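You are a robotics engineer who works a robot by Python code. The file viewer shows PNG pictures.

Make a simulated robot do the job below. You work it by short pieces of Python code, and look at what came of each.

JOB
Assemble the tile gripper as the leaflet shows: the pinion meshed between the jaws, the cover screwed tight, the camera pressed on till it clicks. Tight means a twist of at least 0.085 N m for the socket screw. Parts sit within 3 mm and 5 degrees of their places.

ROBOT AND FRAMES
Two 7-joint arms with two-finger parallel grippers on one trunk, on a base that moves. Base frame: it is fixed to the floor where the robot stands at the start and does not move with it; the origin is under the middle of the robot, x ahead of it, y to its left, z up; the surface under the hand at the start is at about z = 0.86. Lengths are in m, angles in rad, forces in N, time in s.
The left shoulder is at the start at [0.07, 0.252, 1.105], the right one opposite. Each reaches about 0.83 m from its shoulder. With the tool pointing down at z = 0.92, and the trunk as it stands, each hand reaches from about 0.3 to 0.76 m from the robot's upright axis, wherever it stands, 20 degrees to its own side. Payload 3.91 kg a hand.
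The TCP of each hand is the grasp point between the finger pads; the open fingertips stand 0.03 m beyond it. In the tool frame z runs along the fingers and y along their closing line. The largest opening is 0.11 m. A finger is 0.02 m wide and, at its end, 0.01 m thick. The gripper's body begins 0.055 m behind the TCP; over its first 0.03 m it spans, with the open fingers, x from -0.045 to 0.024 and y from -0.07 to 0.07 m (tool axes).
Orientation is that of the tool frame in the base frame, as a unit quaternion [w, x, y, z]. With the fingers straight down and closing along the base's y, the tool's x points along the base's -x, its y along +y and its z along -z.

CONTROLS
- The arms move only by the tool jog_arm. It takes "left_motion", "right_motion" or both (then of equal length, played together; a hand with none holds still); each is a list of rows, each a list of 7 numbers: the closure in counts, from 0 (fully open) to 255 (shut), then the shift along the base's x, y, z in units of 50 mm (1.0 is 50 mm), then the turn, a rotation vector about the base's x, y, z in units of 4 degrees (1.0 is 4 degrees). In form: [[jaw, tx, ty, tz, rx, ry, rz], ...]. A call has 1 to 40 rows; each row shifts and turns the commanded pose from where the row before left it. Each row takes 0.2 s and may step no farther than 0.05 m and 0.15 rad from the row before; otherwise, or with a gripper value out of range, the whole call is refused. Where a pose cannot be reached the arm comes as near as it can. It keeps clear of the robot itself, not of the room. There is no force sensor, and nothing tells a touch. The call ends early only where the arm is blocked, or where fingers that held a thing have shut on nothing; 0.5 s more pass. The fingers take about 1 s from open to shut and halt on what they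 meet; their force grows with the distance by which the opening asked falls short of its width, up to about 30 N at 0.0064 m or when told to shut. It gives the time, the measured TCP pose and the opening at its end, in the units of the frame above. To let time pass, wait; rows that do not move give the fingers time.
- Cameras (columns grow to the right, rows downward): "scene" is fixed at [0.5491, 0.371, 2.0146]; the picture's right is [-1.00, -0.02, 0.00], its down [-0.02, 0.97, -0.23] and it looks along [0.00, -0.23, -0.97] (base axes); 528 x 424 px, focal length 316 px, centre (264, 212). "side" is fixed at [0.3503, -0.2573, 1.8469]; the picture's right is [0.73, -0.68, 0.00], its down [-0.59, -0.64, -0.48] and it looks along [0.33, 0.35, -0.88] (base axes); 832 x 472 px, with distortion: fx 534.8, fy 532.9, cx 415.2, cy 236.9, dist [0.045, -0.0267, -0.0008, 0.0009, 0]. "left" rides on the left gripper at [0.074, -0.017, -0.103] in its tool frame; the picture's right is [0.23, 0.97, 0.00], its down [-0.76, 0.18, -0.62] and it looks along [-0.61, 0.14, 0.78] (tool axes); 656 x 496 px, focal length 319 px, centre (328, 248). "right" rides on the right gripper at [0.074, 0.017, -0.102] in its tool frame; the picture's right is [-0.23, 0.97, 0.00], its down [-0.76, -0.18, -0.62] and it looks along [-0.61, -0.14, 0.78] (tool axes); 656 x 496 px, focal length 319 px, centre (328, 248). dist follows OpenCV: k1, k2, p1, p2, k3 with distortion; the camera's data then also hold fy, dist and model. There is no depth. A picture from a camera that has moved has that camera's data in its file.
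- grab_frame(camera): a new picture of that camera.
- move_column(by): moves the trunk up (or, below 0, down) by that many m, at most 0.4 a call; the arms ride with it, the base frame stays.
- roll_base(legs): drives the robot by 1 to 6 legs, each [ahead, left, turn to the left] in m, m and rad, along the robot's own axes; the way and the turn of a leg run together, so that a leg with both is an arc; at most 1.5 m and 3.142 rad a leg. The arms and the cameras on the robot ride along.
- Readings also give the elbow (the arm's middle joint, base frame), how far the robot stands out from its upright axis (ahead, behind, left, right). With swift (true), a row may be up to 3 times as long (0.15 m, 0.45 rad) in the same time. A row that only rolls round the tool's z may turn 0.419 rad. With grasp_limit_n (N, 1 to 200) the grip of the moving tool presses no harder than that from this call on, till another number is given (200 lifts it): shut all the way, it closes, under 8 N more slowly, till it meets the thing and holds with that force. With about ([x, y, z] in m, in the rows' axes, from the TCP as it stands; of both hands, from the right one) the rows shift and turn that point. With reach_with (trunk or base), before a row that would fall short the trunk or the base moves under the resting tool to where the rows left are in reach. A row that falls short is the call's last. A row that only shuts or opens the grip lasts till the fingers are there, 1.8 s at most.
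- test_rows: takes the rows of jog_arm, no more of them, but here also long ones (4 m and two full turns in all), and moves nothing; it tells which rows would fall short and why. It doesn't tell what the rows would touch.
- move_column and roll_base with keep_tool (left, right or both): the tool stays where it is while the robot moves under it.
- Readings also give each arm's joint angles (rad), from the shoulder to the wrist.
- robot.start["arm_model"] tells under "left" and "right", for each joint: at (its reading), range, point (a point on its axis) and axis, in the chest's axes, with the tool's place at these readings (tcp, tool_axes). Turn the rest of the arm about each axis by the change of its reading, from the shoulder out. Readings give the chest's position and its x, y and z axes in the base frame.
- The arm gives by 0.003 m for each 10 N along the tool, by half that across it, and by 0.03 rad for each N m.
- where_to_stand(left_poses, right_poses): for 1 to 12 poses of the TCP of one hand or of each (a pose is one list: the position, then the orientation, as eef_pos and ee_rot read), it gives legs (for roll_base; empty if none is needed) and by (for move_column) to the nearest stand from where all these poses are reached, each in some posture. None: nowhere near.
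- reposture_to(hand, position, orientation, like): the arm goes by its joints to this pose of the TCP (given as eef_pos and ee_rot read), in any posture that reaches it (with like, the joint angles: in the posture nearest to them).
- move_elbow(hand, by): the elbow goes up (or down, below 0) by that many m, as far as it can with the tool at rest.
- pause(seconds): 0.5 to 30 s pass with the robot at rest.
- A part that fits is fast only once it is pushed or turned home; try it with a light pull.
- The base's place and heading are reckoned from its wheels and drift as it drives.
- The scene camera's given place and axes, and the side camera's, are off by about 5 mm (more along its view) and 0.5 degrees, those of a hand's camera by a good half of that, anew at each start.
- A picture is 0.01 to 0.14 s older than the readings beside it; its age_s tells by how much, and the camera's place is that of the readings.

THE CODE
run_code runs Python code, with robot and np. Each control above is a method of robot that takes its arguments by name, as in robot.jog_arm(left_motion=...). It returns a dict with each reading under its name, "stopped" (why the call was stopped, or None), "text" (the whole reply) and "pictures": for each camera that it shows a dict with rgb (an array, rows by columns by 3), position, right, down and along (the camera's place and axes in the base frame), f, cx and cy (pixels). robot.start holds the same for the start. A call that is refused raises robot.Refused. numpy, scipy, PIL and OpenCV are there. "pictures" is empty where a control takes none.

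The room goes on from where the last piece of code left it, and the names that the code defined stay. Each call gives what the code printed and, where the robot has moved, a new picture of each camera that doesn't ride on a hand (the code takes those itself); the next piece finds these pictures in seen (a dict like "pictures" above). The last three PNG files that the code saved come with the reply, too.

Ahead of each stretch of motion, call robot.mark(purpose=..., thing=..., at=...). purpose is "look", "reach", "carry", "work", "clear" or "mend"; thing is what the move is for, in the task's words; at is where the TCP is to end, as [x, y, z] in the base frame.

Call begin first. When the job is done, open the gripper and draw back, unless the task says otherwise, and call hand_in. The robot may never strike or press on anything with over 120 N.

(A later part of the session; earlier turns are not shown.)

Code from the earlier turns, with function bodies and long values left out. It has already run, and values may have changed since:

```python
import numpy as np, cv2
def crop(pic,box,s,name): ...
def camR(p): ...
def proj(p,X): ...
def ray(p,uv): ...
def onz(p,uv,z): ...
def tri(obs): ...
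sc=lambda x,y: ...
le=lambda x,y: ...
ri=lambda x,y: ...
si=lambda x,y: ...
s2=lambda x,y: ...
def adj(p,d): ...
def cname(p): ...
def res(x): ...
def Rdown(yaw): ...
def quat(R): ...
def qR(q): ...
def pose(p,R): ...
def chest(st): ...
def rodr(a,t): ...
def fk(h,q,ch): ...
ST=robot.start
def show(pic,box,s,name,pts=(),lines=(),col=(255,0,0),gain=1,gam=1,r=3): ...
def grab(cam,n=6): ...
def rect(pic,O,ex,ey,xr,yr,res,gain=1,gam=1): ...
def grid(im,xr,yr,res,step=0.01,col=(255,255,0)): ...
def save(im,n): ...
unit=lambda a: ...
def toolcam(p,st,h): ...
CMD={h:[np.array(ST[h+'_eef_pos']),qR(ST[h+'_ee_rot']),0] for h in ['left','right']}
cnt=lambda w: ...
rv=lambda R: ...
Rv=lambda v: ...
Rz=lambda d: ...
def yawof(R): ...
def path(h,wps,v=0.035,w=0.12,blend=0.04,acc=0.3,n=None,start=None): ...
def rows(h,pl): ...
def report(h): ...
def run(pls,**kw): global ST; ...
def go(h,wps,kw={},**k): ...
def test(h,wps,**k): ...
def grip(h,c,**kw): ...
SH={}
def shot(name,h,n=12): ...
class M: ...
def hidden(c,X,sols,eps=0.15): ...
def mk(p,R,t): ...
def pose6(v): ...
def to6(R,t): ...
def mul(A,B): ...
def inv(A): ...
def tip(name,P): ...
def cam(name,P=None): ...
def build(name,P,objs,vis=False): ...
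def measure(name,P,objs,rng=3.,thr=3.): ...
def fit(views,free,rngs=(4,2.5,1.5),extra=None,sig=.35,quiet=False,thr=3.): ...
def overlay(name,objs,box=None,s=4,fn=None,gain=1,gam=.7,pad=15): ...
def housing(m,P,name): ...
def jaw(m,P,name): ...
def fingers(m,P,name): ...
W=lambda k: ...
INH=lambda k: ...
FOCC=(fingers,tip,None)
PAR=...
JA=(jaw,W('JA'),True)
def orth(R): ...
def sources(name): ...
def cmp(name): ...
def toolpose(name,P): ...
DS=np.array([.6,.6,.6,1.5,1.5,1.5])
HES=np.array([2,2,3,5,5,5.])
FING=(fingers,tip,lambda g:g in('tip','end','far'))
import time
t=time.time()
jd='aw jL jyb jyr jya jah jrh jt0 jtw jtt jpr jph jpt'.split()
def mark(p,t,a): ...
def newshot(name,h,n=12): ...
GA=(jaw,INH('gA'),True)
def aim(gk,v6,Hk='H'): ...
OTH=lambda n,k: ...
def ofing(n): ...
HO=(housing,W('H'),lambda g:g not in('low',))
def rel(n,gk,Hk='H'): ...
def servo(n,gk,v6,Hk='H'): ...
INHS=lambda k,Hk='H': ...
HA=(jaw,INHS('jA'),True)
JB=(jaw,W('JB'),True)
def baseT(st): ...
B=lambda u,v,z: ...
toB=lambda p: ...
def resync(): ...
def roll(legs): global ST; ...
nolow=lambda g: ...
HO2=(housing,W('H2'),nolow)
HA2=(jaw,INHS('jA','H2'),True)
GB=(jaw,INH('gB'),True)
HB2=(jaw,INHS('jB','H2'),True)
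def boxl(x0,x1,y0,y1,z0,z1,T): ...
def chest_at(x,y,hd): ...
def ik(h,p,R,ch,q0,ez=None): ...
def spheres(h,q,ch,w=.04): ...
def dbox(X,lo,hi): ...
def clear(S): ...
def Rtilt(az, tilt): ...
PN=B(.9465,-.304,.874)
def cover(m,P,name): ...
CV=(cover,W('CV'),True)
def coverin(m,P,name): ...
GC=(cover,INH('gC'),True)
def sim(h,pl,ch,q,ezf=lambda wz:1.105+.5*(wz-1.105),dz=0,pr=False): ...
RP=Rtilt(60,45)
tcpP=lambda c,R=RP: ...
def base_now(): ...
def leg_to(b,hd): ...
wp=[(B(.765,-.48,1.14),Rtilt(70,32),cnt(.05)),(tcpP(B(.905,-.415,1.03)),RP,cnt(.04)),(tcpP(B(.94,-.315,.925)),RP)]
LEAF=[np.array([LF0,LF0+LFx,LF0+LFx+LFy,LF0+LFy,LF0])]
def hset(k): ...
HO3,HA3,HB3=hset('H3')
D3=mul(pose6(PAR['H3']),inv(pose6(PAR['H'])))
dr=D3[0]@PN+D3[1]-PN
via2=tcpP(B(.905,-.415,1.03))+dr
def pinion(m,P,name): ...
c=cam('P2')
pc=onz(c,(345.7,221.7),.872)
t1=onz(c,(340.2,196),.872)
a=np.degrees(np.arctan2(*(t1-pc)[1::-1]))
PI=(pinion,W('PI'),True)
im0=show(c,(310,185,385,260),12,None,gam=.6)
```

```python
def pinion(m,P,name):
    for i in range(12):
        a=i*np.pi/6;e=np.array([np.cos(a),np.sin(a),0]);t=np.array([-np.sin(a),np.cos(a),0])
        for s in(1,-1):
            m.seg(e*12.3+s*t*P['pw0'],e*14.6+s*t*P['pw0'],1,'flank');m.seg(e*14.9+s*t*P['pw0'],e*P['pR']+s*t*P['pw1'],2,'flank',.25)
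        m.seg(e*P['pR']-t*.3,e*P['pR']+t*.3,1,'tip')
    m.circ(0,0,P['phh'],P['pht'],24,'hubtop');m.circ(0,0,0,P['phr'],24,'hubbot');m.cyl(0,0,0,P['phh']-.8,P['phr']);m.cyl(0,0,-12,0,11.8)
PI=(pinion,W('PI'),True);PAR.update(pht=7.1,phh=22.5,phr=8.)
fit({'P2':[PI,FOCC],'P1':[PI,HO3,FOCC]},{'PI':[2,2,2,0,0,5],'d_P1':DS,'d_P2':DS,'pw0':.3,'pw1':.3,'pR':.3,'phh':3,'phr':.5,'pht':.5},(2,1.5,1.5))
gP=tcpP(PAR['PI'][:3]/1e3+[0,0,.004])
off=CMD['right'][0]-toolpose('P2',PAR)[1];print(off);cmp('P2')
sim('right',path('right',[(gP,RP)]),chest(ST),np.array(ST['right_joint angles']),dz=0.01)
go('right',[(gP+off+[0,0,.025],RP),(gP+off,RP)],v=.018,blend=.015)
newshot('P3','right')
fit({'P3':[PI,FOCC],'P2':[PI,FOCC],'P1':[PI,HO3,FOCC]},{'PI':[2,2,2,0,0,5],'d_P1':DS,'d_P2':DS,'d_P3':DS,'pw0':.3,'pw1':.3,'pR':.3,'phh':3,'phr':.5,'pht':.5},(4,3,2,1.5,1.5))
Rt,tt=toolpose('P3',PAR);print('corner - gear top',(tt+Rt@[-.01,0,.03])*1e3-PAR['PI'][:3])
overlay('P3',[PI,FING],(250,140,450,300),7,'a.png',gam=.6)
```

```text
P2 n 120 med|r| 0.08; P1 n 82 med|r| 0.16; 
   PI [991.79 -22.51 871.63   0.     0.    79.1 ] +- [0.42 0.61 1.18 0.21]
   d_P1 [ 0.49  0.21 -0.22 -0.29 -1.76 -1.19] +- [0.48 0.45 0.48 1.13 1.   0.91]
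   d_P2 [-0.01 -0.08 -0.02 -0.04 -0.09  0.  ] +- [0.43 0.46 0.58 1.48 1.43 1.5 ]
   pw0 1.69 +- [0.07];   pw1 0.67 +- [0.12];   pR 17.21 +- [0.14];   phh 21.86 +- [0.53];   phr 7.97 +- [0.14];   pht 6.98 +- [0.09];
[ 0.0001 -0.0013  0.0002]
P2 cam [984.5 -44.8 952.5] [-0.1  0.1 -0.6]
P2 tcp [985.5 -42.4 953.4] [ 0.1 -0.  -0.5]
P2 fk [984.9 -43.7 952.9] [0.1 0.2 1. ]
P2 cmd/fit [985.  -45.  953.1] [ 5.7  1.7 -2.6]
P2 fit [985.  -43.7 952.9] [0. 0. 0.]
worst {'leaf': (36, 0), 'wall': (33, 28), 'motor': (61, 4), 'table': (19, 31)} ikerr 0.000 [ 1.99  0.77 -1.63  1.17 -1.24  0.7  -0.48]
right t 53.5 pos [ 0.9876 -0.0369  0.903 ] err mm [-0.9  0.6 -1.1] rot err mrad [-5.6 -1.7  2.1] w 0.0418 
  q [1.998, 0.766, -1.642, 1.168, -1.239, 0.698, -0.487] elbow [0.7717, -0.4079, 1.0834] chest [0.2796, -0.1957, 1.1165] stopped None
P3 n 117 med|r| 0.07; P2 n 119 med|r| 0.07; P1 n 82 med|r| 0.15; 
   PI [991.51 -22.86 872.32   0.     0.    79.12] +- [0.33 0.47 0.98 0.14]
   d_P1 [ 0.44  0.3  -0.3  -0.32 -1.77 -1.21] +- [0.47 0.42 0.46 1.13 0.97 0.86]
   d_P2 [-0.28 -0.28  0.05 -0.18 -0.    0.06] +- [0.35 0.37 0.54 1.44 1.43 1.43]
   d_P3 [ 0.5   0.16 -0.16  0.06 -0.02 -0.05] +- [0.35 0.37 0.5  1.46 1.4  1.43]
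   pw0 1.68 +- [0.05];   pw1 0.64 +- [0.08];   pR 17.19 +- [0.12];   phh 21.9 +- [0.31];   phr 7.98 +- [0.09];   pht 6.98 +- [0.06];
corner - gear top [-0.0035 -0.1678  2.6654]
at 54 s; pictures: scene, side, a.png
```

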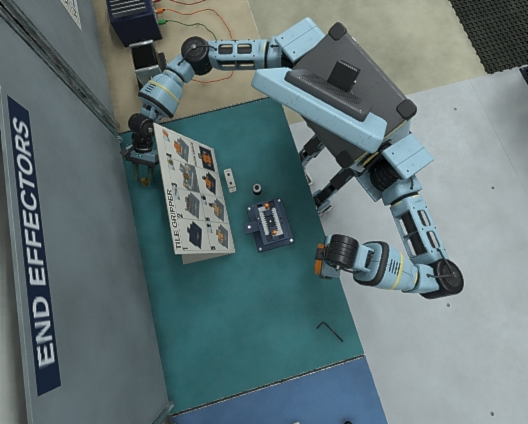

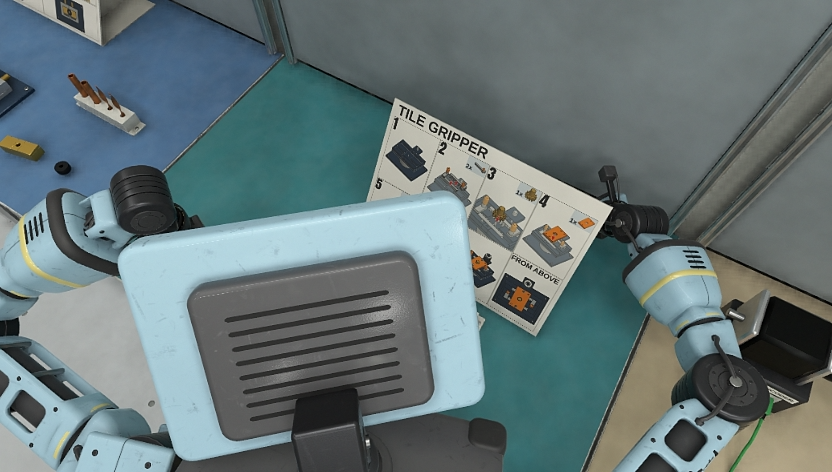

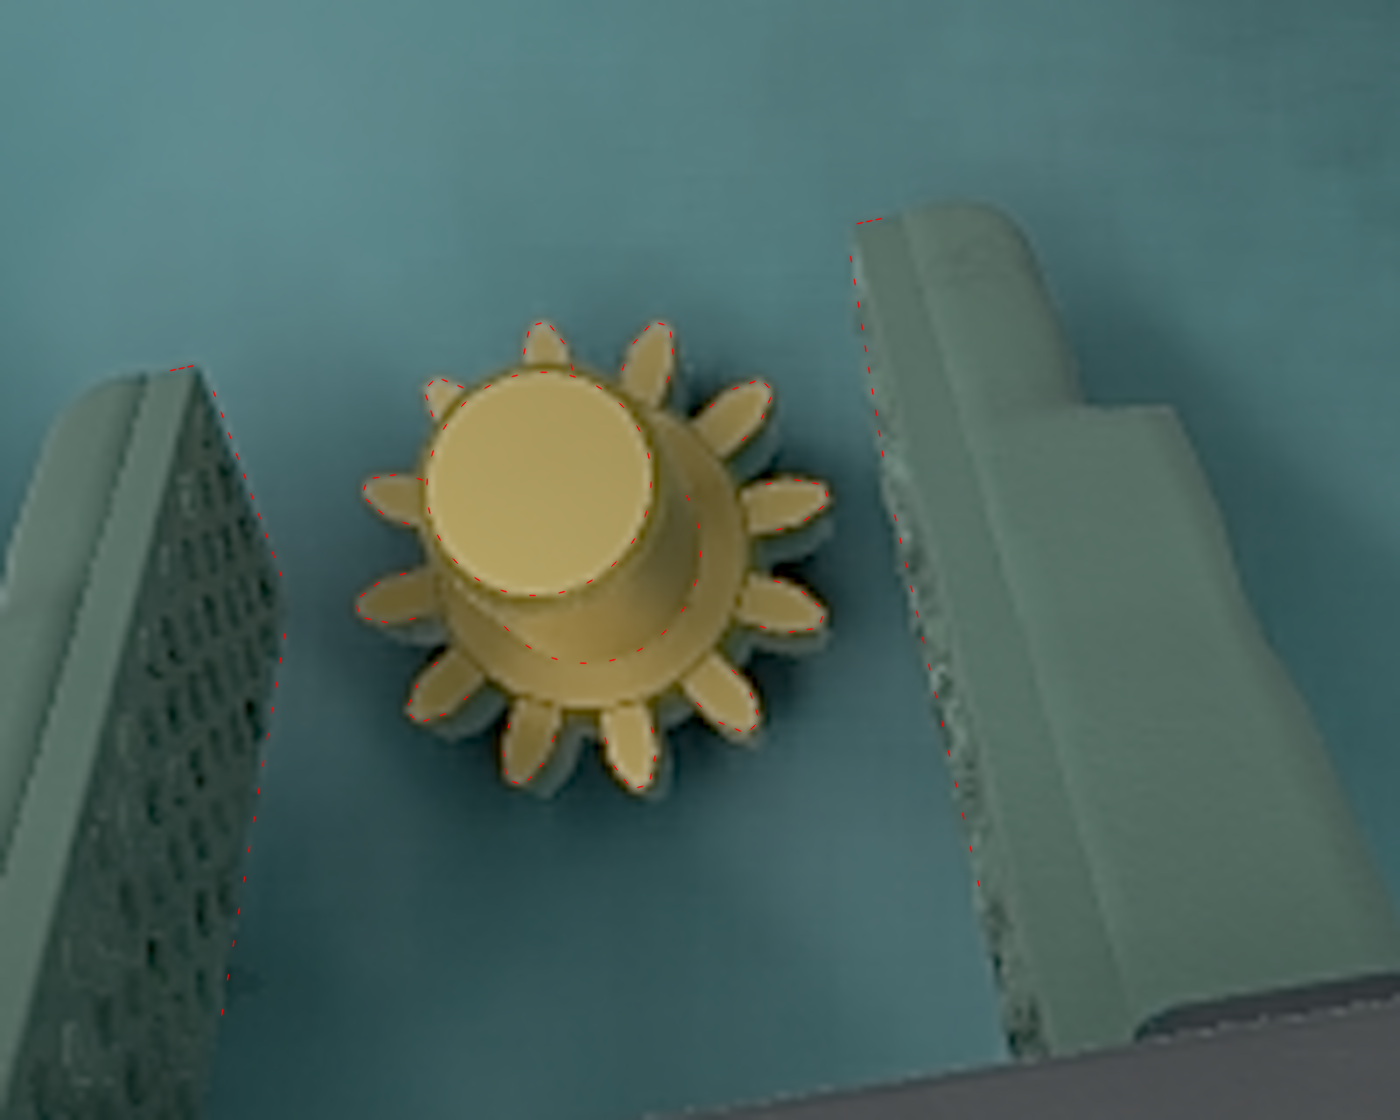

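```python
PAR['gP']=to6(*mul(inv(tip('P3',PAR)),pose6(PAR['PI'])));print(PAR['gP'])
grip('right',255)
newshot('P4','right');GP=(pinion,INH('gP'),True)
fit({'P4':[GP,FOCC]},{'gP':[.5,.5,.5,.5,.5,2]},(3,2,1.5))
overlay('P4',[GP,FING],(250,140,450,300),6,'a.png',gam=.6)
for (u,v,hd) in [(.07,-.02,0),(.05,0,0),(.05,.03,0),(.05,0,-10),(.05,0,10),(.02,0.0,0)]:
    b=B(u,v,0);ch=chest_at(b[0],b[1],16.2+hd);print(u,v,hd)
    for nm,h,p,R in [('pinion','right',tcpP(B(.533,-.015,.93),Rtilt(-1.4,45)),Rtilt(-1.4,45)),('pinionup','right',tcpP(B(.533,-.015,1.0),Rtilt(-1.4,45)),Rtilt(-1.4,45)),('screw','right',B(.495,-.015,.97),Rdown(16)),('stud','right',B(.611,-.015,.96),Rdown(16)),('cover','left',B(.533,-.015,.96),Rdown(-74)),('key','left',B(.44,.41,.89),Rdown(-25))]:
        q,e=ik(h,p,R,ch,np.array(ST[h+'_joint angles']),ez=1.12);print('   ',nm,'%.3f'%e,np.round(q,2))
```

```text
[  11.759    -0.0422   -2.0091    2.2583   44.6656 -177.2883]
right t 54.3 pos [ 0.9875 -0.037   0.9047] err mm [-1.   0.5  0.6] rot err mrad [-3.8 -2.7  0.2] w 0.015 
  q [1.998, 0.764, -1.641, 1.164, -1.237, 0.698, -0.489] elbow [0.7728, -0.4117, 1.0831] chest [0.2795, -0.1957, 1.1165] stopped None
P4 n 59 med|r| 0.08; 
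   gP [  11.83   -0.1    -1.97    2.16   44.67 -177.32] +- [0.23 0.08 0.35 0.28 0.25 0.28]

0.07 -0.02 0
    pinion 0.000 [ 2.14  0.19 -1.65  2.15 -2.29  1.79  1.93]
    pinionup 0.000 [ 2.11  0.19 -1.41  2.14 -2.23  1.95  1.78]
    screw 0.000 [ 2.12  0.23 -1.44  1.82 -1.51  1.69 -1.55]
    stud 0.000 [ 2.12  0.14 -1.49  1.35 -1.55  1.67 -1.93]
    cover 0.000 [ 2.12  0.25 -1.48  1.71  1.62 -1.66 -0.11]
    key 0.001 [ 2.97  1.55 -2.55  2.18  1.53 -1.49 -0.09]
0.05 0 0
    pinion 0.000 [ 2.14  0.27 -1.66  2.15 -2.31  1.74  1.87]
    pinionup 0.000 [ 2.11  0.26 -1.41  2.13 -2.24  1.9   1.72]
    screw 0.000 [ 2.12  0.29 -1.45  1.79 -1.51  1.69 -1.62]
    stud 0.000 [ 2.12  0.17 -1.49  1.3  -1.56  1.67 -2.01]
    cover 0.000 [ 2.12  0.18 -1.48  1.58  1.61 -1.66 -0.17]
    key 0.000 [ 2.55  1.45 -2.15  2.15  1.55 -1.45 -0.03]
0.05 0.03 0
    pinion 0.000 [ 2.14  0.37 -1.66  2.22 -2.32  1.72  1.85]
    pinionup 0.000 [ 2.11  0.36 -1.4   2.21 -2.23  1.88  1.7 ]
    screw 0.000 [ 2.12  0.38 -1.45  1.86 -1.5   1.69 -1.65]
    stud 0.000 [ 2.12  0.25 -1.49  1.37 -1.55  1.67 -2.02]
    cover 0.000 [ 2.12  0.09 -1.48  1.5   1.6  -1.67 -0.17]
    key 0.000 [ 2.4   1.4  -2.    2.2   1.55 -1.44  0.07]
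0.05 0 -10
    pinion 0.000 [ 2.14  0.09 -1.65  2.   -2.33  1.64  1.77]
    pinionup 0.000 [ 2.11  0.08 -1.42  1.98 -2.27  1.8   1.61]
    screw 0.000 [ 2.12  0.06 -1.45  1.6  -1.53  1.7  -1.76]
    stud 0.000 [ 2.12 -0.13 -1.47  1.   -1.59  1.67 -2.19]
    cover 0.000 [ 2.12  0.42 -1.48  1.78  1.63 -1.66 -0.04]
    key 0.000 [ 1.83  1.79 -1.45  2.26  1.54 -1.44 -0.07]
0.05 0 10
    pinion 0.000 [ 2.14  0.46 -1.67  2.3  -2.29  1.83  1.98]
    pinionup 0.000 [ 2.11  0.45 -1.39  2.29 -2.18  1.99  1.83]
    screw 0.000 [ 2.12  0.52 -1.44  1.98 -1.48  1.69 -1.5 ]
    stud 0.000 [ 2.12  0.45 -1.5   1.54 -1.54  1.66 -1.87]
    cover 0.000 [ 2.12 -0.07 -1.48  1.36  1.59 -1.67 -0.32]
    key 0.000 [ 2.22  1.15 -1.81  2.01  1.57 -1.44 -0.05]
0.02 0.0 0
    pinion 0.000 [ 2.14  0.29 -1.66  2.06 -2.32  1.67  1.8 ]
    pinionup 0.000 [ 2.12  0.28 -1.42  2.05 -2.26  1.83  1.64]
    screw 0.000 [ 2.12  0.27 -1.45  1.68 -1.52  1.7  -1.72]
    stud 0.000 [ 2.12  0.11 -1.48  1.12 -1.58  1.67 -2.12]
    cover 0.000 [ 2.12  0.15 -1.48  1.45  1.6  -1.67 -0.27]
    key 0.000 [ 2.37  1.38 -1.97  2.05  1.56 -1.44 -0.06]
at 54 s; pictures: scene, side, a.png
```

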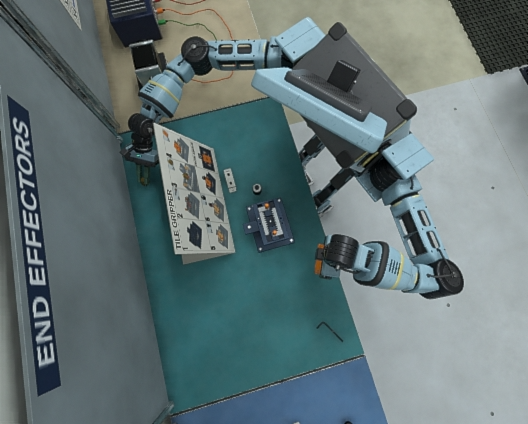

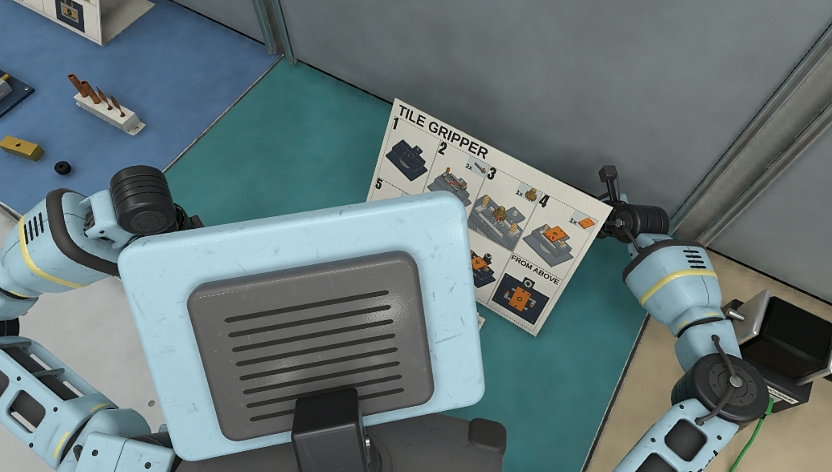

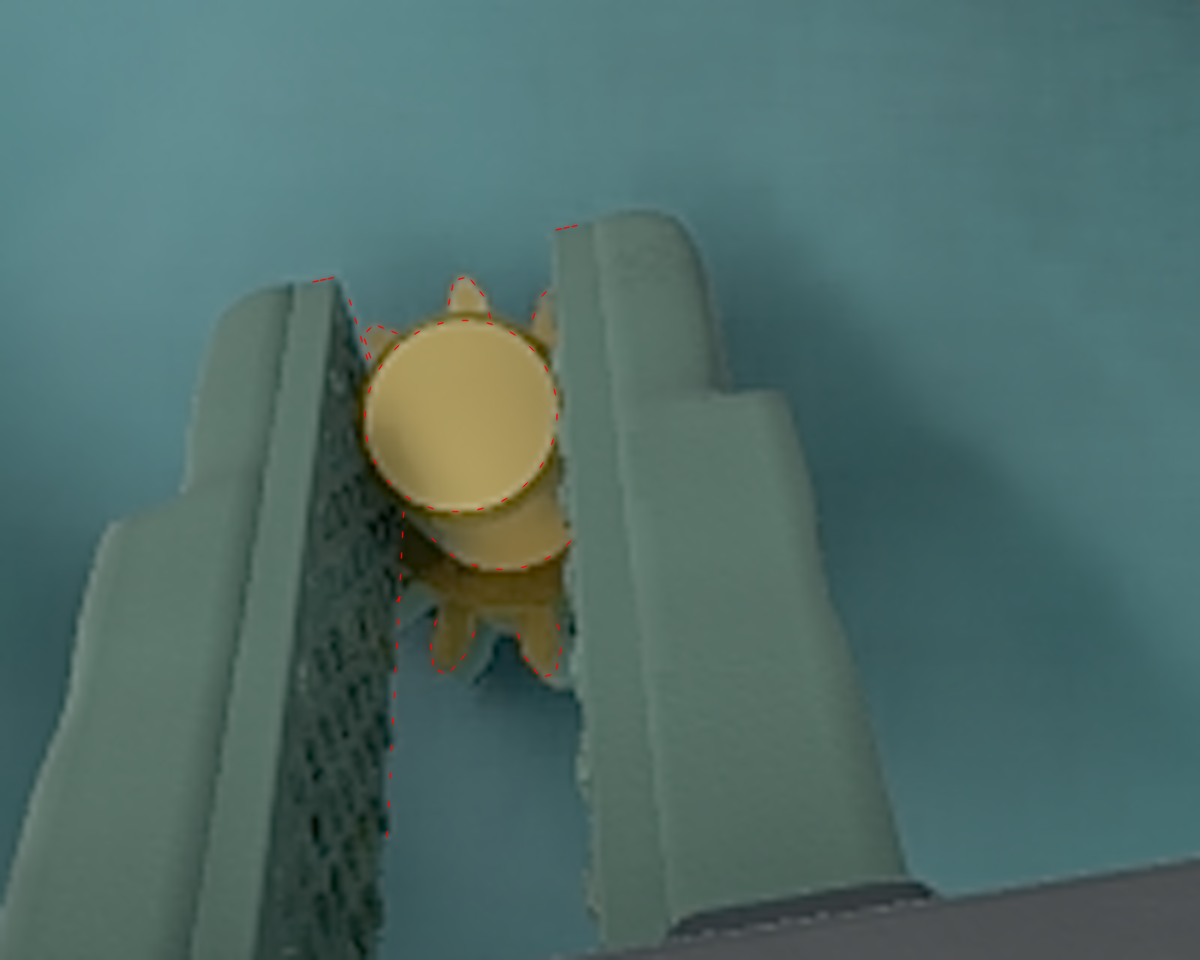

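```python
wp=[(tcpP(B(.941,-.315,.93))+dr,RP),(tcpP(B(.905,-.43,1.04))+dr,RP),(tcpP(B(.76,-.47,1.07))+dr,RP),(tcpP(B(.65,-.36,1.05),Rtilt(50,45))+dr,Rtilt(50,45))]
pl=path('right',wp,blend=.06,v=.032)
for dz in(-.04,.02): sim('right',[(p-dr,R,cnt(.016)) for p,R,g in pl],chest(ST),np.array(ST['right_joint angles']),dz=dz)
print('pinion',clear(np.array([[*(p-dr+R@[-.01,0,.03]-[0,0,.009]),.019] for p,R,g in pl[3:]])))
test('right',wp,blend=.06,v=.032)
```

```text
worst {'leaf': (39, 23), 'wall': (36, 26), 'motor': (44, 4), 'table': (29, 31)} ikerr 0.000 [ 2.07  1.34 -1.1   2.48 -1.68  1.22  0.68]
worst {'leaf': (39, 23), 'wall': (36, 26), 'motor': (56, 4), 'table': (29, 31)} ikerr 0.001 [ 2.97  1.34 -2.07  2.48 -1.64  1.01  0.7 ]
pinion {'leaf': (53, 11), 'wall': (63, 0), 'motor': (153, 8), 'table': (65, 0)}
every row is in reach
at 54 s; pictures: scene, side
```

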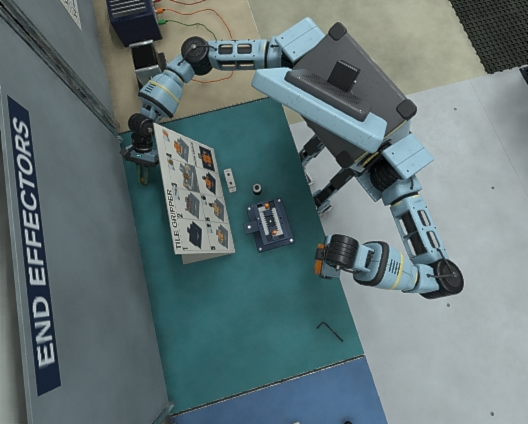

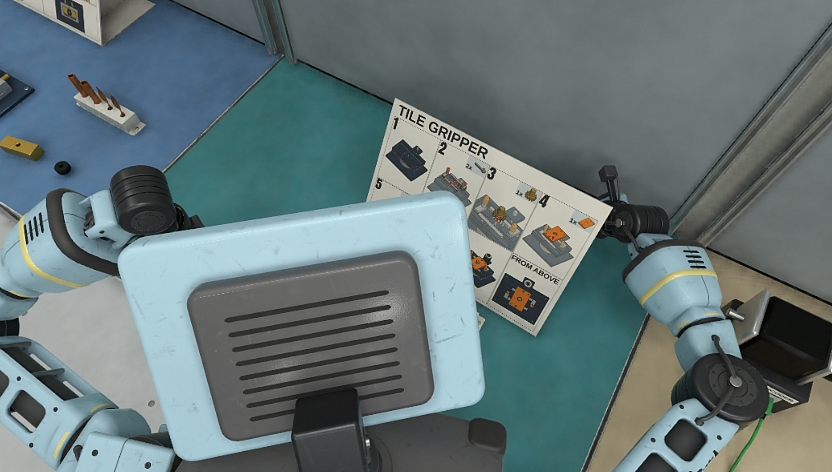

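```python
wp[-1]=(tcpP(B(.68,-.34,1.05),Rtilt(50,45))+dr,Rtilt(50,45))
mark('carry','pinion',tcpP(B(.533,-.015,.929),Rtilt(0,45)))
go('right',wp,blend=.06,v=.032)
assert ST['stopped'] is None and ST['right_gripper_width']>.012
lg=leg_to(B(.04,0,0),16.4);print(lg)
roll([lg]);print(toB(np.r_[base_now()[0],0]),np.degrees(base_now()[1]))
newshot('P5','right');newshot('P5l','left')
fit({'P5':[GP,FOCC]},{'gP':[.3,.3,.3,.5,.5,1]},(3,2,1.5))
overlay('P5',[GP,HO3,HA3,HB3,FING],(0,0,656,400),2,'a.png',gam=.8)
overlay('P5l',[GC,HO3,HA3,HB3,FING],(0,0,656,400),2,'b.png',gam=.8)
```

```text
right t 58.3 pos [ 0.7386 -0.1413  1.0776] err mm [-1.   1.6 -0.5] rot err mrad [ 0.7 -4.5  5.2] w 0.015 
  q [2.417, 1.241, -1.538, 2.377, -1.724, 1.101, 0.7] elbow [0.7205, -0.567, 1.1513] chest [0.2782, -0.1959, 1.1168] stopped None
[-0.073294509229478, 0.3012512821556955, -0.3332250117442308]
left t 61.8 pos [0.3098 0.4504 1.0503] err mm [-0.2 -0.   0.3] rot err mrad [ 0.4 -0.4 -0.3] w 0.0914 
  q [2.304, 1.297, -1.367, 2.171, 1.862, -1.878, 0.141] elbow [0.0588, 0.6028, 1.1418] chest [0.0916, 0.022, 1.1165] stopped None
right t 61.8 pos [ 0.5452 -0.0787  1.0771] err mm [ 0.2  0.1 -0.3] rot err mrad [ 0.2 -0.6 -0.7] w 0.015 
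  q [2.417, 1.243, -1.538, 2.375, -1.723, 1.101, 0.698] elbow [0.3874, -0.4733, 1.1523] chest [0.0916, 0.022, 1.1165] stopped None
[0.0376, 0.0064, 0.282] [0.492, 0.3, 0.635, 0.621]
[ 0.0413 -0.0044  0.    ] 16.21849322134932
P5 n 59 med|r| 0.10; 
   gP [  11.85   -0.07   -1.99    2.04   44.69 -177.35] +- [0.16 0.07 0.24 0.27 0.25 0.28]
at 62 s; pictures: scene, side, a.png, b.png
```

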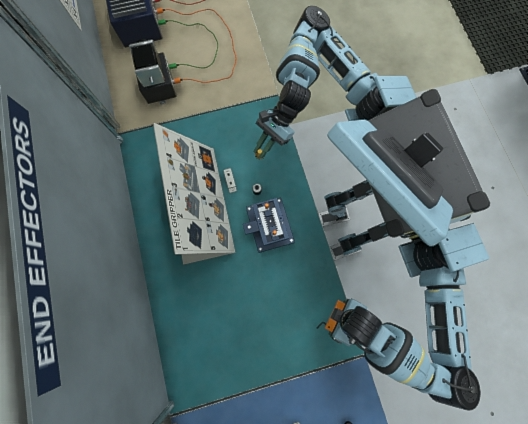

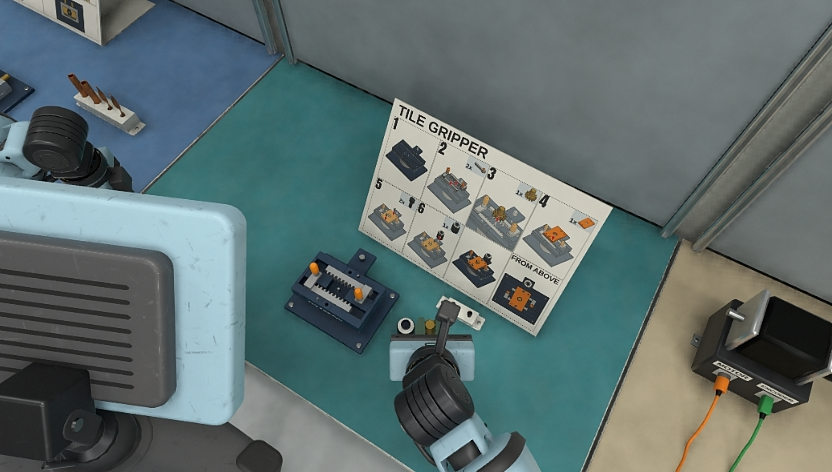

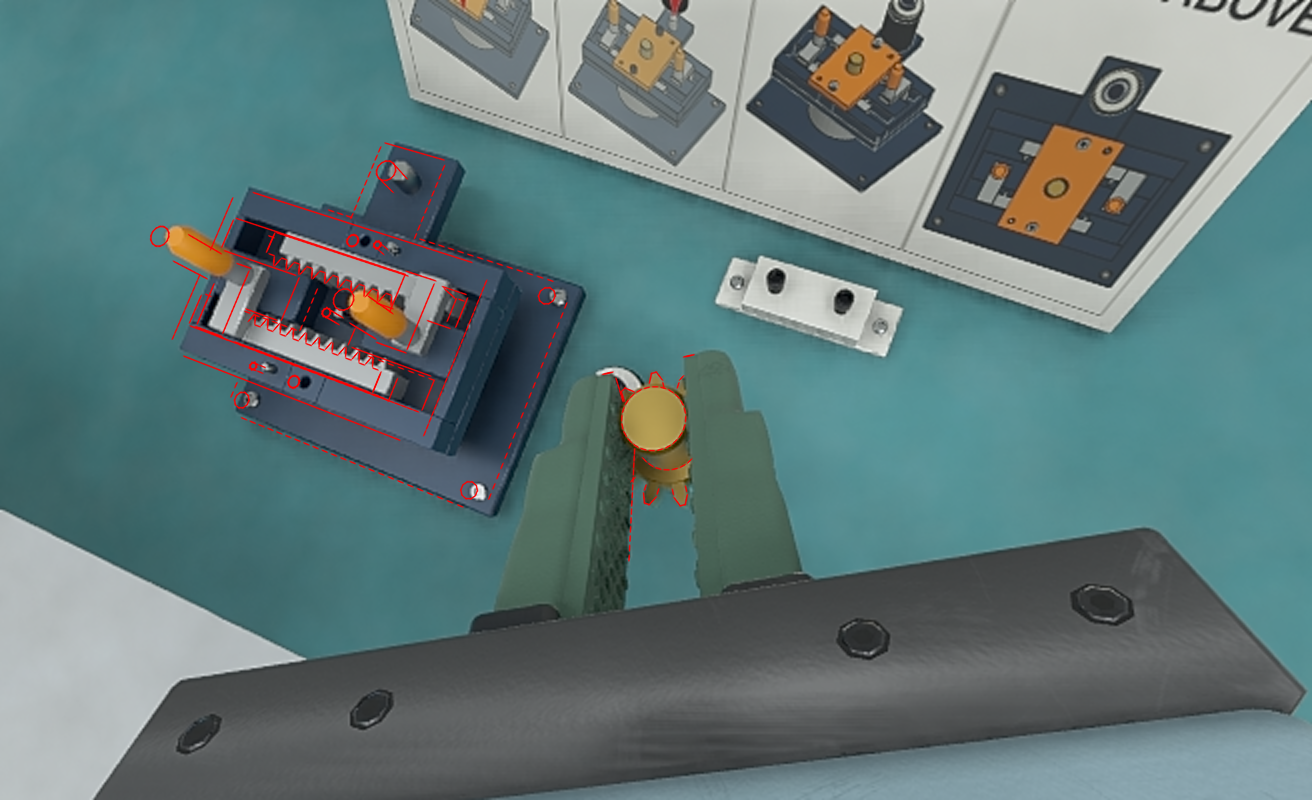

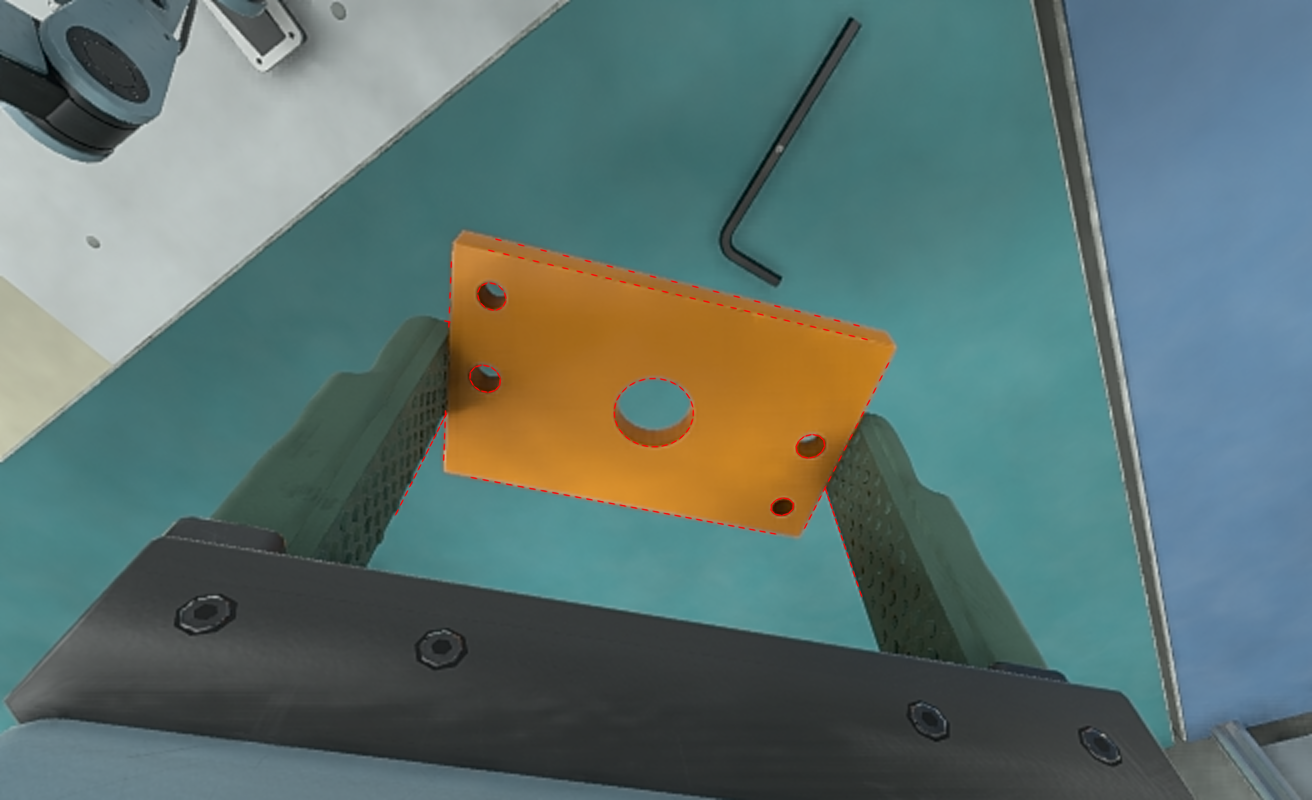

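```python
c=cam('P5');hN=onz(c,(152.2,191),.9274);hF=onz(c,(182.4,120.5),.9274)
PAR['H4']=np.r_[(hN+hF)*500,0,0,np.degrees(np.arctan2(*(hF-hN)[1::-1]))-90];print(PAR['H4'])
HO4,HA4,HB4=hset('H4')
fit({'P5':[GP,HO4,HA4,HB4,FOCC]},{'H4':[5,5,.3,0,0,1],'d_P5':DS},(4,3,2,1.5))
p,R=aim('gP',[0,0,19,0,0,91.2],'H4')
print(rv(R@Rtilt(-1.4,45).T))
wp=[(p+[0,0,.075],R),(p,R)]
test('right',wp)
go('right',wp,blend=.025,v=.03)
newshot('P6','right')
fit({'P6':[GP,HO4,HA4,HB4,FOCC]},{'d_P6':DS*2,'gP':[.1,.1,.1,.1,.1,.3]});print(rel('P6','gP','H4'));cmp('P6')
overlay('P6',[GP,HO4,HA4,HB4,FING],(130,0,560,340),3,'a.png',gam=.8)
```

```text
[515.7154 132.9024 927.4      0.       0.     -74.1502]
P5 n 895 med|r| 0.19; 
   H4 [515.75 132.97 927.11   0.     0.   -73.85] +- [0.69 0.62 0.27 0.1 ]
   d_P5 [-0.   -0.    1.16 -2.26  1.71 -0.04] +- [0.6  0.6  0.35 0.87 0.91 1.49]

[-0.0007  0.0046 -0.0015]
every row is in reach
right t 64.7 pos [0.4996 0.1289 0.9778] err mm [-2.5 -0.4  0.6] rot err mrad [ 2.3 -0.9  0.1] w 0.015 
  q [2.306, 0.255, -1.747, 2.122, -2.187, 1.616, 1.929] elbow [0.5034, -0.1754, 1.1715] chest [0.0923, 0.0219, 1.117] stopped None
P6 n 533 med|r| 0.31; 
   d_P6 [0.53 0.05 0.1  0.44 1.63 2.22] +- [0.06 0.08 0.11 1.24 1.06 0.65]
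   gP [  11.89   -0.06   -1.98    2.03   44.69 -177.37] +- [0.07 0.05 0.09 0.1  0.09 0.2 ]

[ 0.2757 -0.7724 20.2574  0.1999  0.0501 91.29  ]
P6 cam [500.7 128.5 977.9] [-0.6 -0.2 -2.1]
P6 tcp [499.6 128.9 977.8] [-0.7 -2.8 -1.6]
P6 fk [502.8 128.7 979.3] [-0.1 -1.9 -3. ]
P6 cmd/fit [502.1 129.3 977.2] [-3.  -1.9 -1.8]
P6 fit [501.6 128.7 978.5] [0. 0. 0.]
at 65 s; pictures: scene, side, a.png
```

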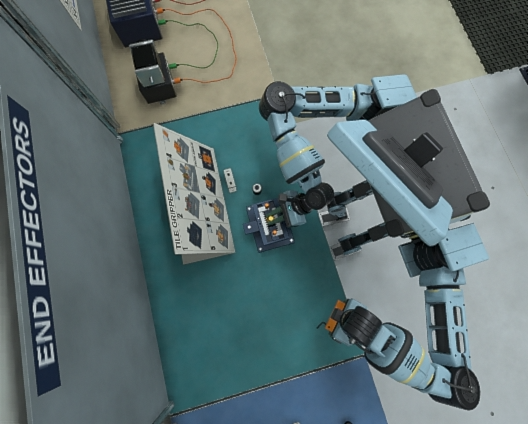

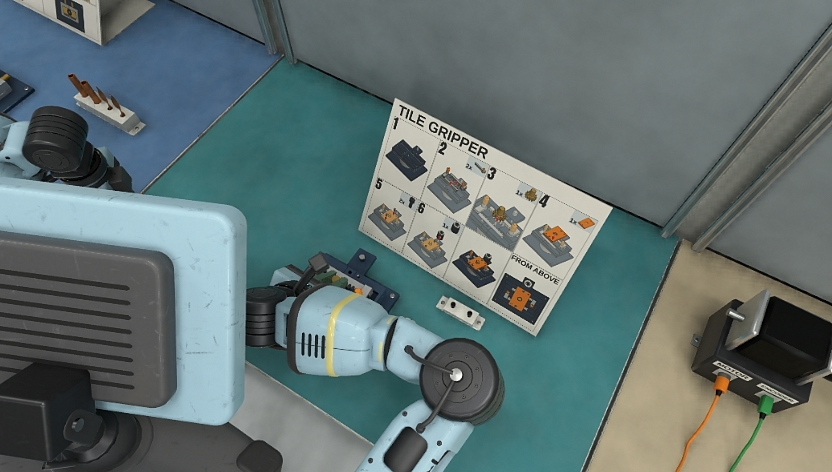

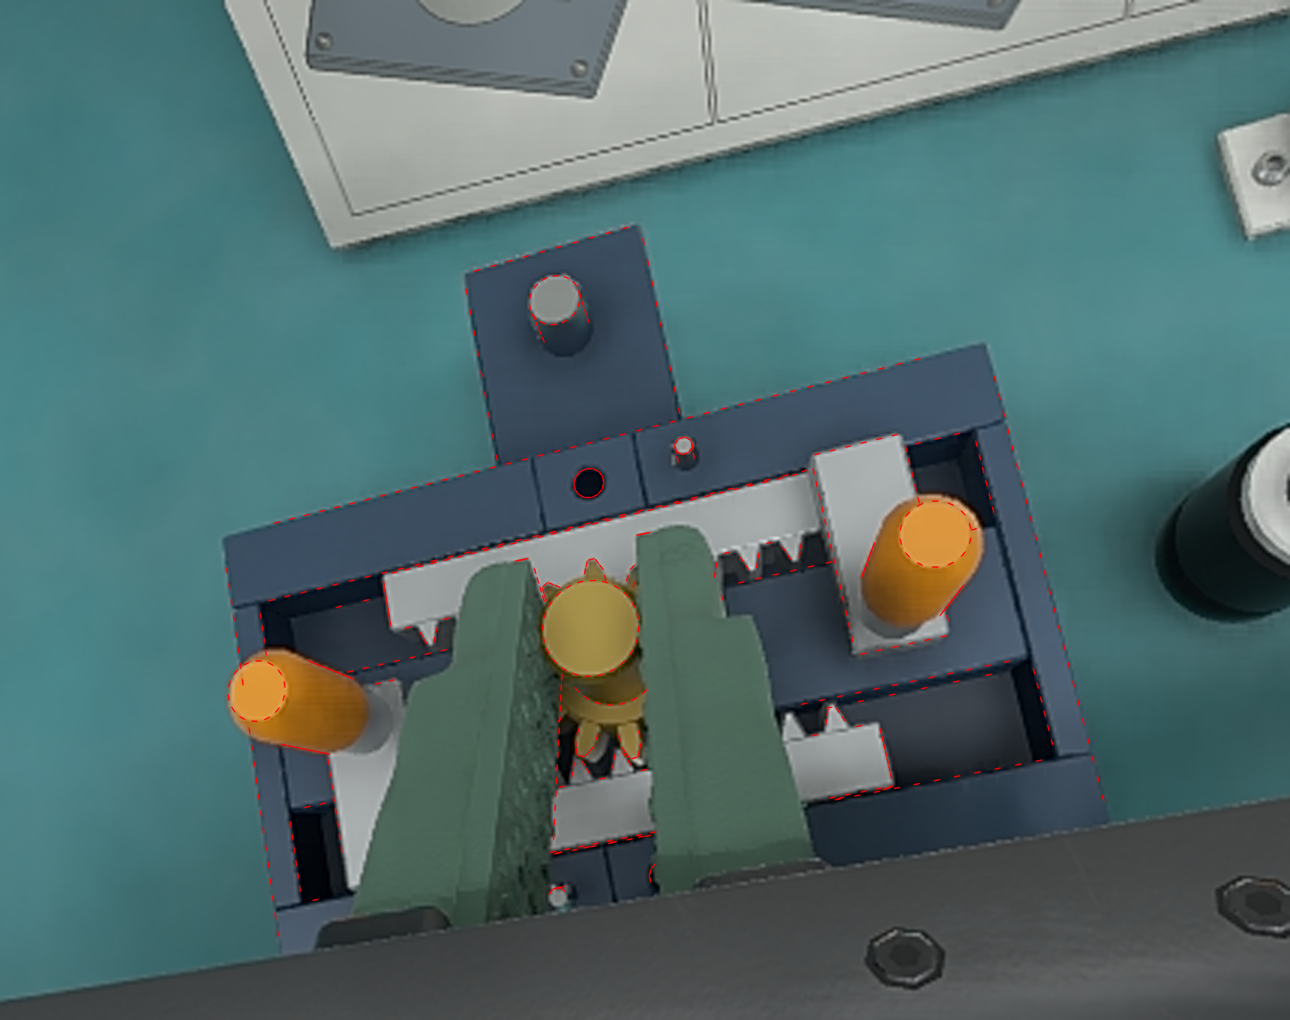

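```python
SH['B4r']['mask']=[(560,0,656,200),(505,60,656,200)]
views={'0left':[HO,JA,FING],'A1':[HO,JA,FING],'0right':[HO,FING],'A2':[JA,FING],'A4':[HO,GA,FING],'A8':[HO,HA,FING],
'B0r':[HO2,HA2,FOCC,ofing('B0')],'B1':[JB,FOCC],'B2':[JB,FOCC],'B4':[HO2,HA2,GB,FOCC],'B8':[HO2,HA2,HB2,FING],'C1':[CV,FOCC],'C2':[CV,FOCC],
'P0':[HO3,HA3,HB3,FOCC],'P1':[PI,HO3,FING],'P2':[PI,FING],'P3':[PI,FOCC],'P5':[GP,HO4,HA4,HB4,FING],'P6':[GP,HO4,HA4,HB4,FOCC]}
PL=[5,5,5,0,0,2]
free={k:PL for k in ['H','H2','H3','H4','JA','JB','CV','PI']}
free.update(he_left=HES,he_right=HES,gA=.5,gB=.5,gP=.5,jA=[1,1,1,0,0,.5],jB=[1,1,1,0,0,.5]);PAR['jA'][3:5]=0;PAR['jB'][3:5]=0
free.update({'d_'+n:DS*[1,1,1,.7,.7,.7] for n in views})
free.update({k:1. for k in hd+jd+'cx cy ct cr chr cpr pw0 pw1 pR phh phr pht'.split() if k!='hh'});free.update(fdw=.4,fx=.3)
def extra(P):
    g=to6(*mul(inv(mul(inv(tip('P3',P)),pose6(P['PI']))),pose6(P['gP'])))
    return [(P['H'][2]-P[k][2])/.1 for k in('H2','H3','H4')]+[(P['JA'][2]-P['JB'][2])/.1,(P['jA'][2]-P['jB'][2])/.05,(P['JA'][2]-P['jrh']-P['CV'][2]+P['ct'])/.2,(P['jA'][2]-P['jrh']+P['dep'])/.2]+list(g/[.2,.2,.1,.1,.1,.5])
t=time.time();fit(views,free,(2,1.5,1.5),extra=extra);print(time.time()-t)
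print(rel('P6','gP','H4'))
```

```text
Traceback (most recent call last):
  File "code39", line 10, in <module>
    free.update({k:1. for k in hd+jd+'cx cy ct cr chr cpr pw0 pw1 pR phh phr pht'.split() if k!='hh'});free.update(fdw=.4,fx=.3)
                               ~~^~~
TypeError: unsupported operand type(s) for +: 'int' and 'list'
at 65 s; pictures: none, as the robot has not moved
```

```python
HD='ox oy px py bx by dep boltx bolty boltz boltr hy hr pinx pinh pinr axz axr sty stz str tabx taby tabz plx ply plz'.split()
free.update({k:1. for k in HD+jd+'cx cy ct cr chr cpr pw0 pw1 pR phh phr pht'.split()});free.update(fdw=.4,fx=.3)
def extra(P):
    g=to6(*mul(inv(mul(inv(tip('P3',P)),pose6(P['PI']))),pose6(P['gP'])))
    return [(P['H'][2]-P[k][2])/.1 for k in('H2','H3','H4')]+[(P['JA'][2]-P['JB'][2])/.1,(P['jA'][2]-P['jB'][2])/.05,(P['JA'][2]-P['jrh']-P['CV'][2]+P['ct'])/.2,(P['jA'][2]-P['jrh']+P['dep'])/.2]+list(g/[.2,.2,.1,.1,.1,.5])
t=time.time();fit(views,free,(2,1.5,1.5),extra=extra);print(time.time()-t)
print(rel('P6','gP','H4'))
```

```text
0left n 752 med|r| 0.18; A1 n 319 med|r| 0.14; 0right n 571 med|r| 0.19; A2 n 217 med|r| 0.18; A4 n 525 med|r| 0.23; A8 n 612 med|r| 0.21; B0r n 496 med|r| 0.19; B1 n 146 med|r| 0.14; B2 n 114 med|r| 0.22; B4 n 576 med|r| 0.21; B8 n 793 med|r| 0.17; C1 n 174 med|r| 0.06; C2 n 174 med|r| 0.06; P0 n 668 med|r| 0.19; P1 n 138 med|r| 0.21; P2 n 172 med|r| 0.10; P3 n 117 med|r| 0.06; P5 n 894 med|r| 0.15; P6 n 527 med|r| 0.21; 
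   H [516.04 134.22 927.67   0.     0.   -73.81] +- [0.32 0.27 0.28 0.06]
   H2 [515.87 134.87 927.69   0.     0.   -73.87] +- [0.38 0.38 0.29 0.06]
   H3 [512.18 138.4  927.66   0.     0.   -73.52] +- [0.56 0.57 0.3  0.08]
   H4 [515.68 132.77 927.64   0.     0.   -73.97] +- [0.45 0.44 0.29 0.07]
   JA [394.99 341.85 872.54   0.     0.   -82.05] +- [0.32 0.29 0.3  0.08]
   JB [705.49 377.95 872.54   0.     0.    51.3 ] +- [0.45 0.43 0.31 0.1 ]
   CV [602.55 615.34 866.39   0.     0.     2.7 ] +- [0.45 0.43 0.37 0.08]
   PI [991.43 -22.86 872.27   0.     0.    79.06] +- [0.35 0.41 0.66 0.13]
   he_left [ 0.81  0.44  0.65  3.33 -0.08 -6.3 ] +- [0.13 0.11 0.19 0.75 0.75 0.71]
   he_right [-1.11  0.05  0.62  8.   -2.87  0.79] +- [0.13 0.1  0.2  0.7  0.65 0.71]
   gA [  7.85  -0.19  -1.11   0.16  -0.05 -89.95] +- [0.16 0.06 0.28 0.25 0.15 0.11]
   gB [-9.64 -0.08 -1.63  0.12  0.17 89.94] +- [0.21 0.11 0.3  0.2  0.12 0.14]
   gP [  11.93    0.06   -2.04    2.1    44.68 -177.45] +- [0.25 0.07 0.39 0.16 0.11 0.18]
   jA [-49.16   0.01   0.05   0.     0.     0.07] +- [0.05 0.05 0.08 0.05]
   jB [  48.17    0.15    0.03    0.      0.   -179.89] +- [0.06 0.06 0.08 0.06]
   d_0left [ 0.22 -0.31  0.03 -0.92  0.1  -0.22] +- [0.35 0.37 0.34 0.84 0.87 0.7 ]
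   d_A1 [-0.1   0.05 -0.14  0.06  0.14 -0.4 ] +- [0.3  0.29 0.24 0.93 0.92 0.79]
   d_0right [-0.07  0.22 -0.72 -0.03  0.65  0.19] +- [0.41 0.39 0.41 0.83 0.88 0.85]
   d_A2 [ 0.26 -0.31 -0.19 -0.   -0.17  0.1 ] +- [0.3  0.29 0.25 0.94 1.02 0.93]
   d_A4 [-0.02  0.09 -0.02 -0.31  0.67 -0.11] +- [0.28 0.27 0.22 0.83 0.79 0.75]
   d_A8 [-0.29  0.27 -0.37  0.22  0.4   0.39] +- [0.29 0.28 0.22 0.82 0.82 0.74]
   d_B0r [ 0.19 -0.05  0.03  0.1  -0.14  0.22] +- [0.43 0.41 0.41 0.86 0.91 0.87]
   d_B1 [-0.02  0.26  0.29  0.08 -0.24  0.08] +- [0.43 0.43 0.33 0.99 0.97 0.98]
   d_B2 [ 0.02 -0.27 -0.12  0.02 -0.15 -0.07] +- [0.43 0.43 0.28 0.97 0.93 0.98]
   d_B4 [-0.2  -0.05 -0.04 -0.41 -0.26  0.2 ] +- [0.37 0.37 0.22 0.77 0.75 0.77]
   d_B8 [-0.    0.09 -0.48 -0.26 -0.6  -0.55] +- [0.37 0.37 0.22 0.78 0.75 0.77]
   d_C1 [-0.31  0.03 -0.06  0.03  0.02 -0.13] +- [0.43 0.43 0.34 1.02 1.03 0.93]
   d_C2 [ 0.32 -0.03 -0.02 -0.05 -0.12  0.12] +- [0.43 0.43 0.31 0.99 1.01 0.93]
   d_P0 [-0.33 -0.26  0.69 -0.82  0.6   0.28] +- [0.5  0.49 0.4  0.85 0.89 1.  ]
   d_P1 [ 0.52  0.31 -0.12  0.11 -0.76 -0.73] +- [0.44 0.45 0.48 0.93 0.88 0.88]
   d_P2 [-0.47 -0.24 -0.   -0.09  0.02  0.03] +- [0.36 0.37 0.53 1.03 1.03 1.02]
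   d_P3 [ 0.29  0.18 -0.09  0.07  0.06 -0.02] +- [0.36 0.38 0.5  1.02 0.99 1.02]
   d_P5 [-0.33 -0.12  0.83 -0.61  1.08 -0.11] +- [0.44 0.44 0.32 0.82 0.83 0.83]
   d_P6 [ 0.33  0.12  0.46 -0.01  0.01  0.34] +- [0.44 0.44 0.24 0.87 0.86 0.84]
   ox 75.88 +- [0.06];   oy 45.72 +- [0.04];   px 70.16 +- [0.06];   py 29.92 +- [0.03];   bx 20.09 +- [0.05];   by 12.25 +- [0.03];   dep 13.27 +- [0.09];   boltx 78.93 +- [0.1];   bolty 58.94 +- [0.09];   boltz -57.26 +- [0.14];   boltr 4.66 +- [0.05];   hy 38.05 +- [0.05];   hr 3.01 +- [0.04];   pinx 19.02 +- [0.05];   pinh 6.2 +- [0.11];   pinr 1.49 +- [0.03];   axz -2.2 +- [0.13];   axr 2.05 +- [0.05];   sty 78.02 +- [0.14];   stz -2.43 +- [0.18];   str 5.17 +- [0.06];   tabx 19.83 +- [0.07];   taby 97.62 +- [0.15];   tabz -15.04 +- [0.15];   plx 90.12 +- [0.08];   ply 68.86 +- [0.07];   plz -60.61 +- [0.12];   aw 8.02 +- [0.03];   jL 91.68 +- [0.07];   jyb -29.75 +- [0.05];   jyr -18.35 +- [0.06];   jya 6.87 +- [0.07];   jah 7.32 +- [0.07];   jrh 13.6 +- [0.15];   jt0 13.63 +- [0.05];   jtw 2.22 +- [0.06];   jtt 0.21 +- [0.06];   jpr 6.98 +- [0.02];   jph 46.17 +- [0.08];   jpt 4.49 +- [0.03];   cx 27.96 +- [0.06];   cy 46.04 +- [0.08];   ct 7.43 +- [0.18];   cr 8.98 +- [0.05];   chr 3.29 +- [0.05];   cpr 2.78 +- [0.05];   pw0 1.66 +- [0.04];   pw1 0.62 +- [0.07];   pR 17.17 +- [0.08];   phh 21.94 +- [0.23];   phr 7.96 +- [0.07];   pht 6.97 +- [0.04];   fdw 0.49 +- [0.04];   fx 9.64 +- [0.04];
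42.66207695007324
[ 0.166  -0.7586 20.0337  0.272  -0.0464 91.2691]
at 65 s; pictures: none, as the robot has not moved
```

```python
def track(n,h,objs,gk,gs=.1,Hk='H4'):
    newshot(n,h);fit({n:objs},{'d_'+n:DS*[2,2,2,1,1,1],gk:gs},quiet=True);r=rel(n,gk,Hk);print(n,'rel',np.round(r,2),'in hand',np.round(PAR[gk],2),'cmd-fit',np.round((SH[n]['cmd'][0]-toolpose(n,PAR)[1])*1e3,2));return r
OP=[GP,HO4,HA4,HB4,FOCC]
r=rel('P6','gP','H4');pa,_=servo('P6','gP',[0,0,14.6,*r[3:]],'H4')
go('right',[(pa,None)],v=.005)
r=track('P7','right',OP,'gP')
if np.hypot(*r[:2])<.45:
    pa,_=servo('P7','gP',[r[0]*.3,r[1]*.3,13,*r[3:]],'H4')
    go('right',[(pa,None),(pa-[0,0,.005],None)],v=.0025,blend=0)
    r=track('P8','right',OP,'gP',.5)
    overlay('P8',OP,(230,130,430,320),5,'a.png',gam=.8)
```

```text
right t 65.6 pos [0.5019 0.1286 0.9723] err mm [-0.9 -1.1  0.6] rot err mrad [1.3 0.8 2.1] w 0.015 
  q [2.293, 0.253, -1.758, 2.121, -2.203, 1.611, 1.934] elbow [0.5042, -0.1773, 1.172] chest [0.0922, 0.0219, 1.117] stopped None
P7 rel [ 0.01 -0.29 13.76  0.31  0.05 91.33] in hand [  11.94    0.06   -2.03    2.1    44.69 -177.44] cmd-fit [ 0.97  0.62 -0.84]
right t 67.0 pos [0.5017 0.1302 0.9683] err mm [-1.3  0.5  2.3] rot err mrad [ 0.7 -3.  -0.7] w 0.015 
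  q [2.285, 0.246, -1.766, 2.117, -2.213, 1.613, 1.939] elbow [0.5026, -0.1771, 1.1693] chest [0.0923, 0.0216, 1.117] stopped None
P8 rel [-0.25 -0.26  8.56  0.09  0.12 91.23] in hand [  11.98    0.06   -2.04    2.1    44.79 -177.42] cmd-fit [ 1.25  0.29 -1.42]
at 67 s; pictures: scene, side, a.png
```

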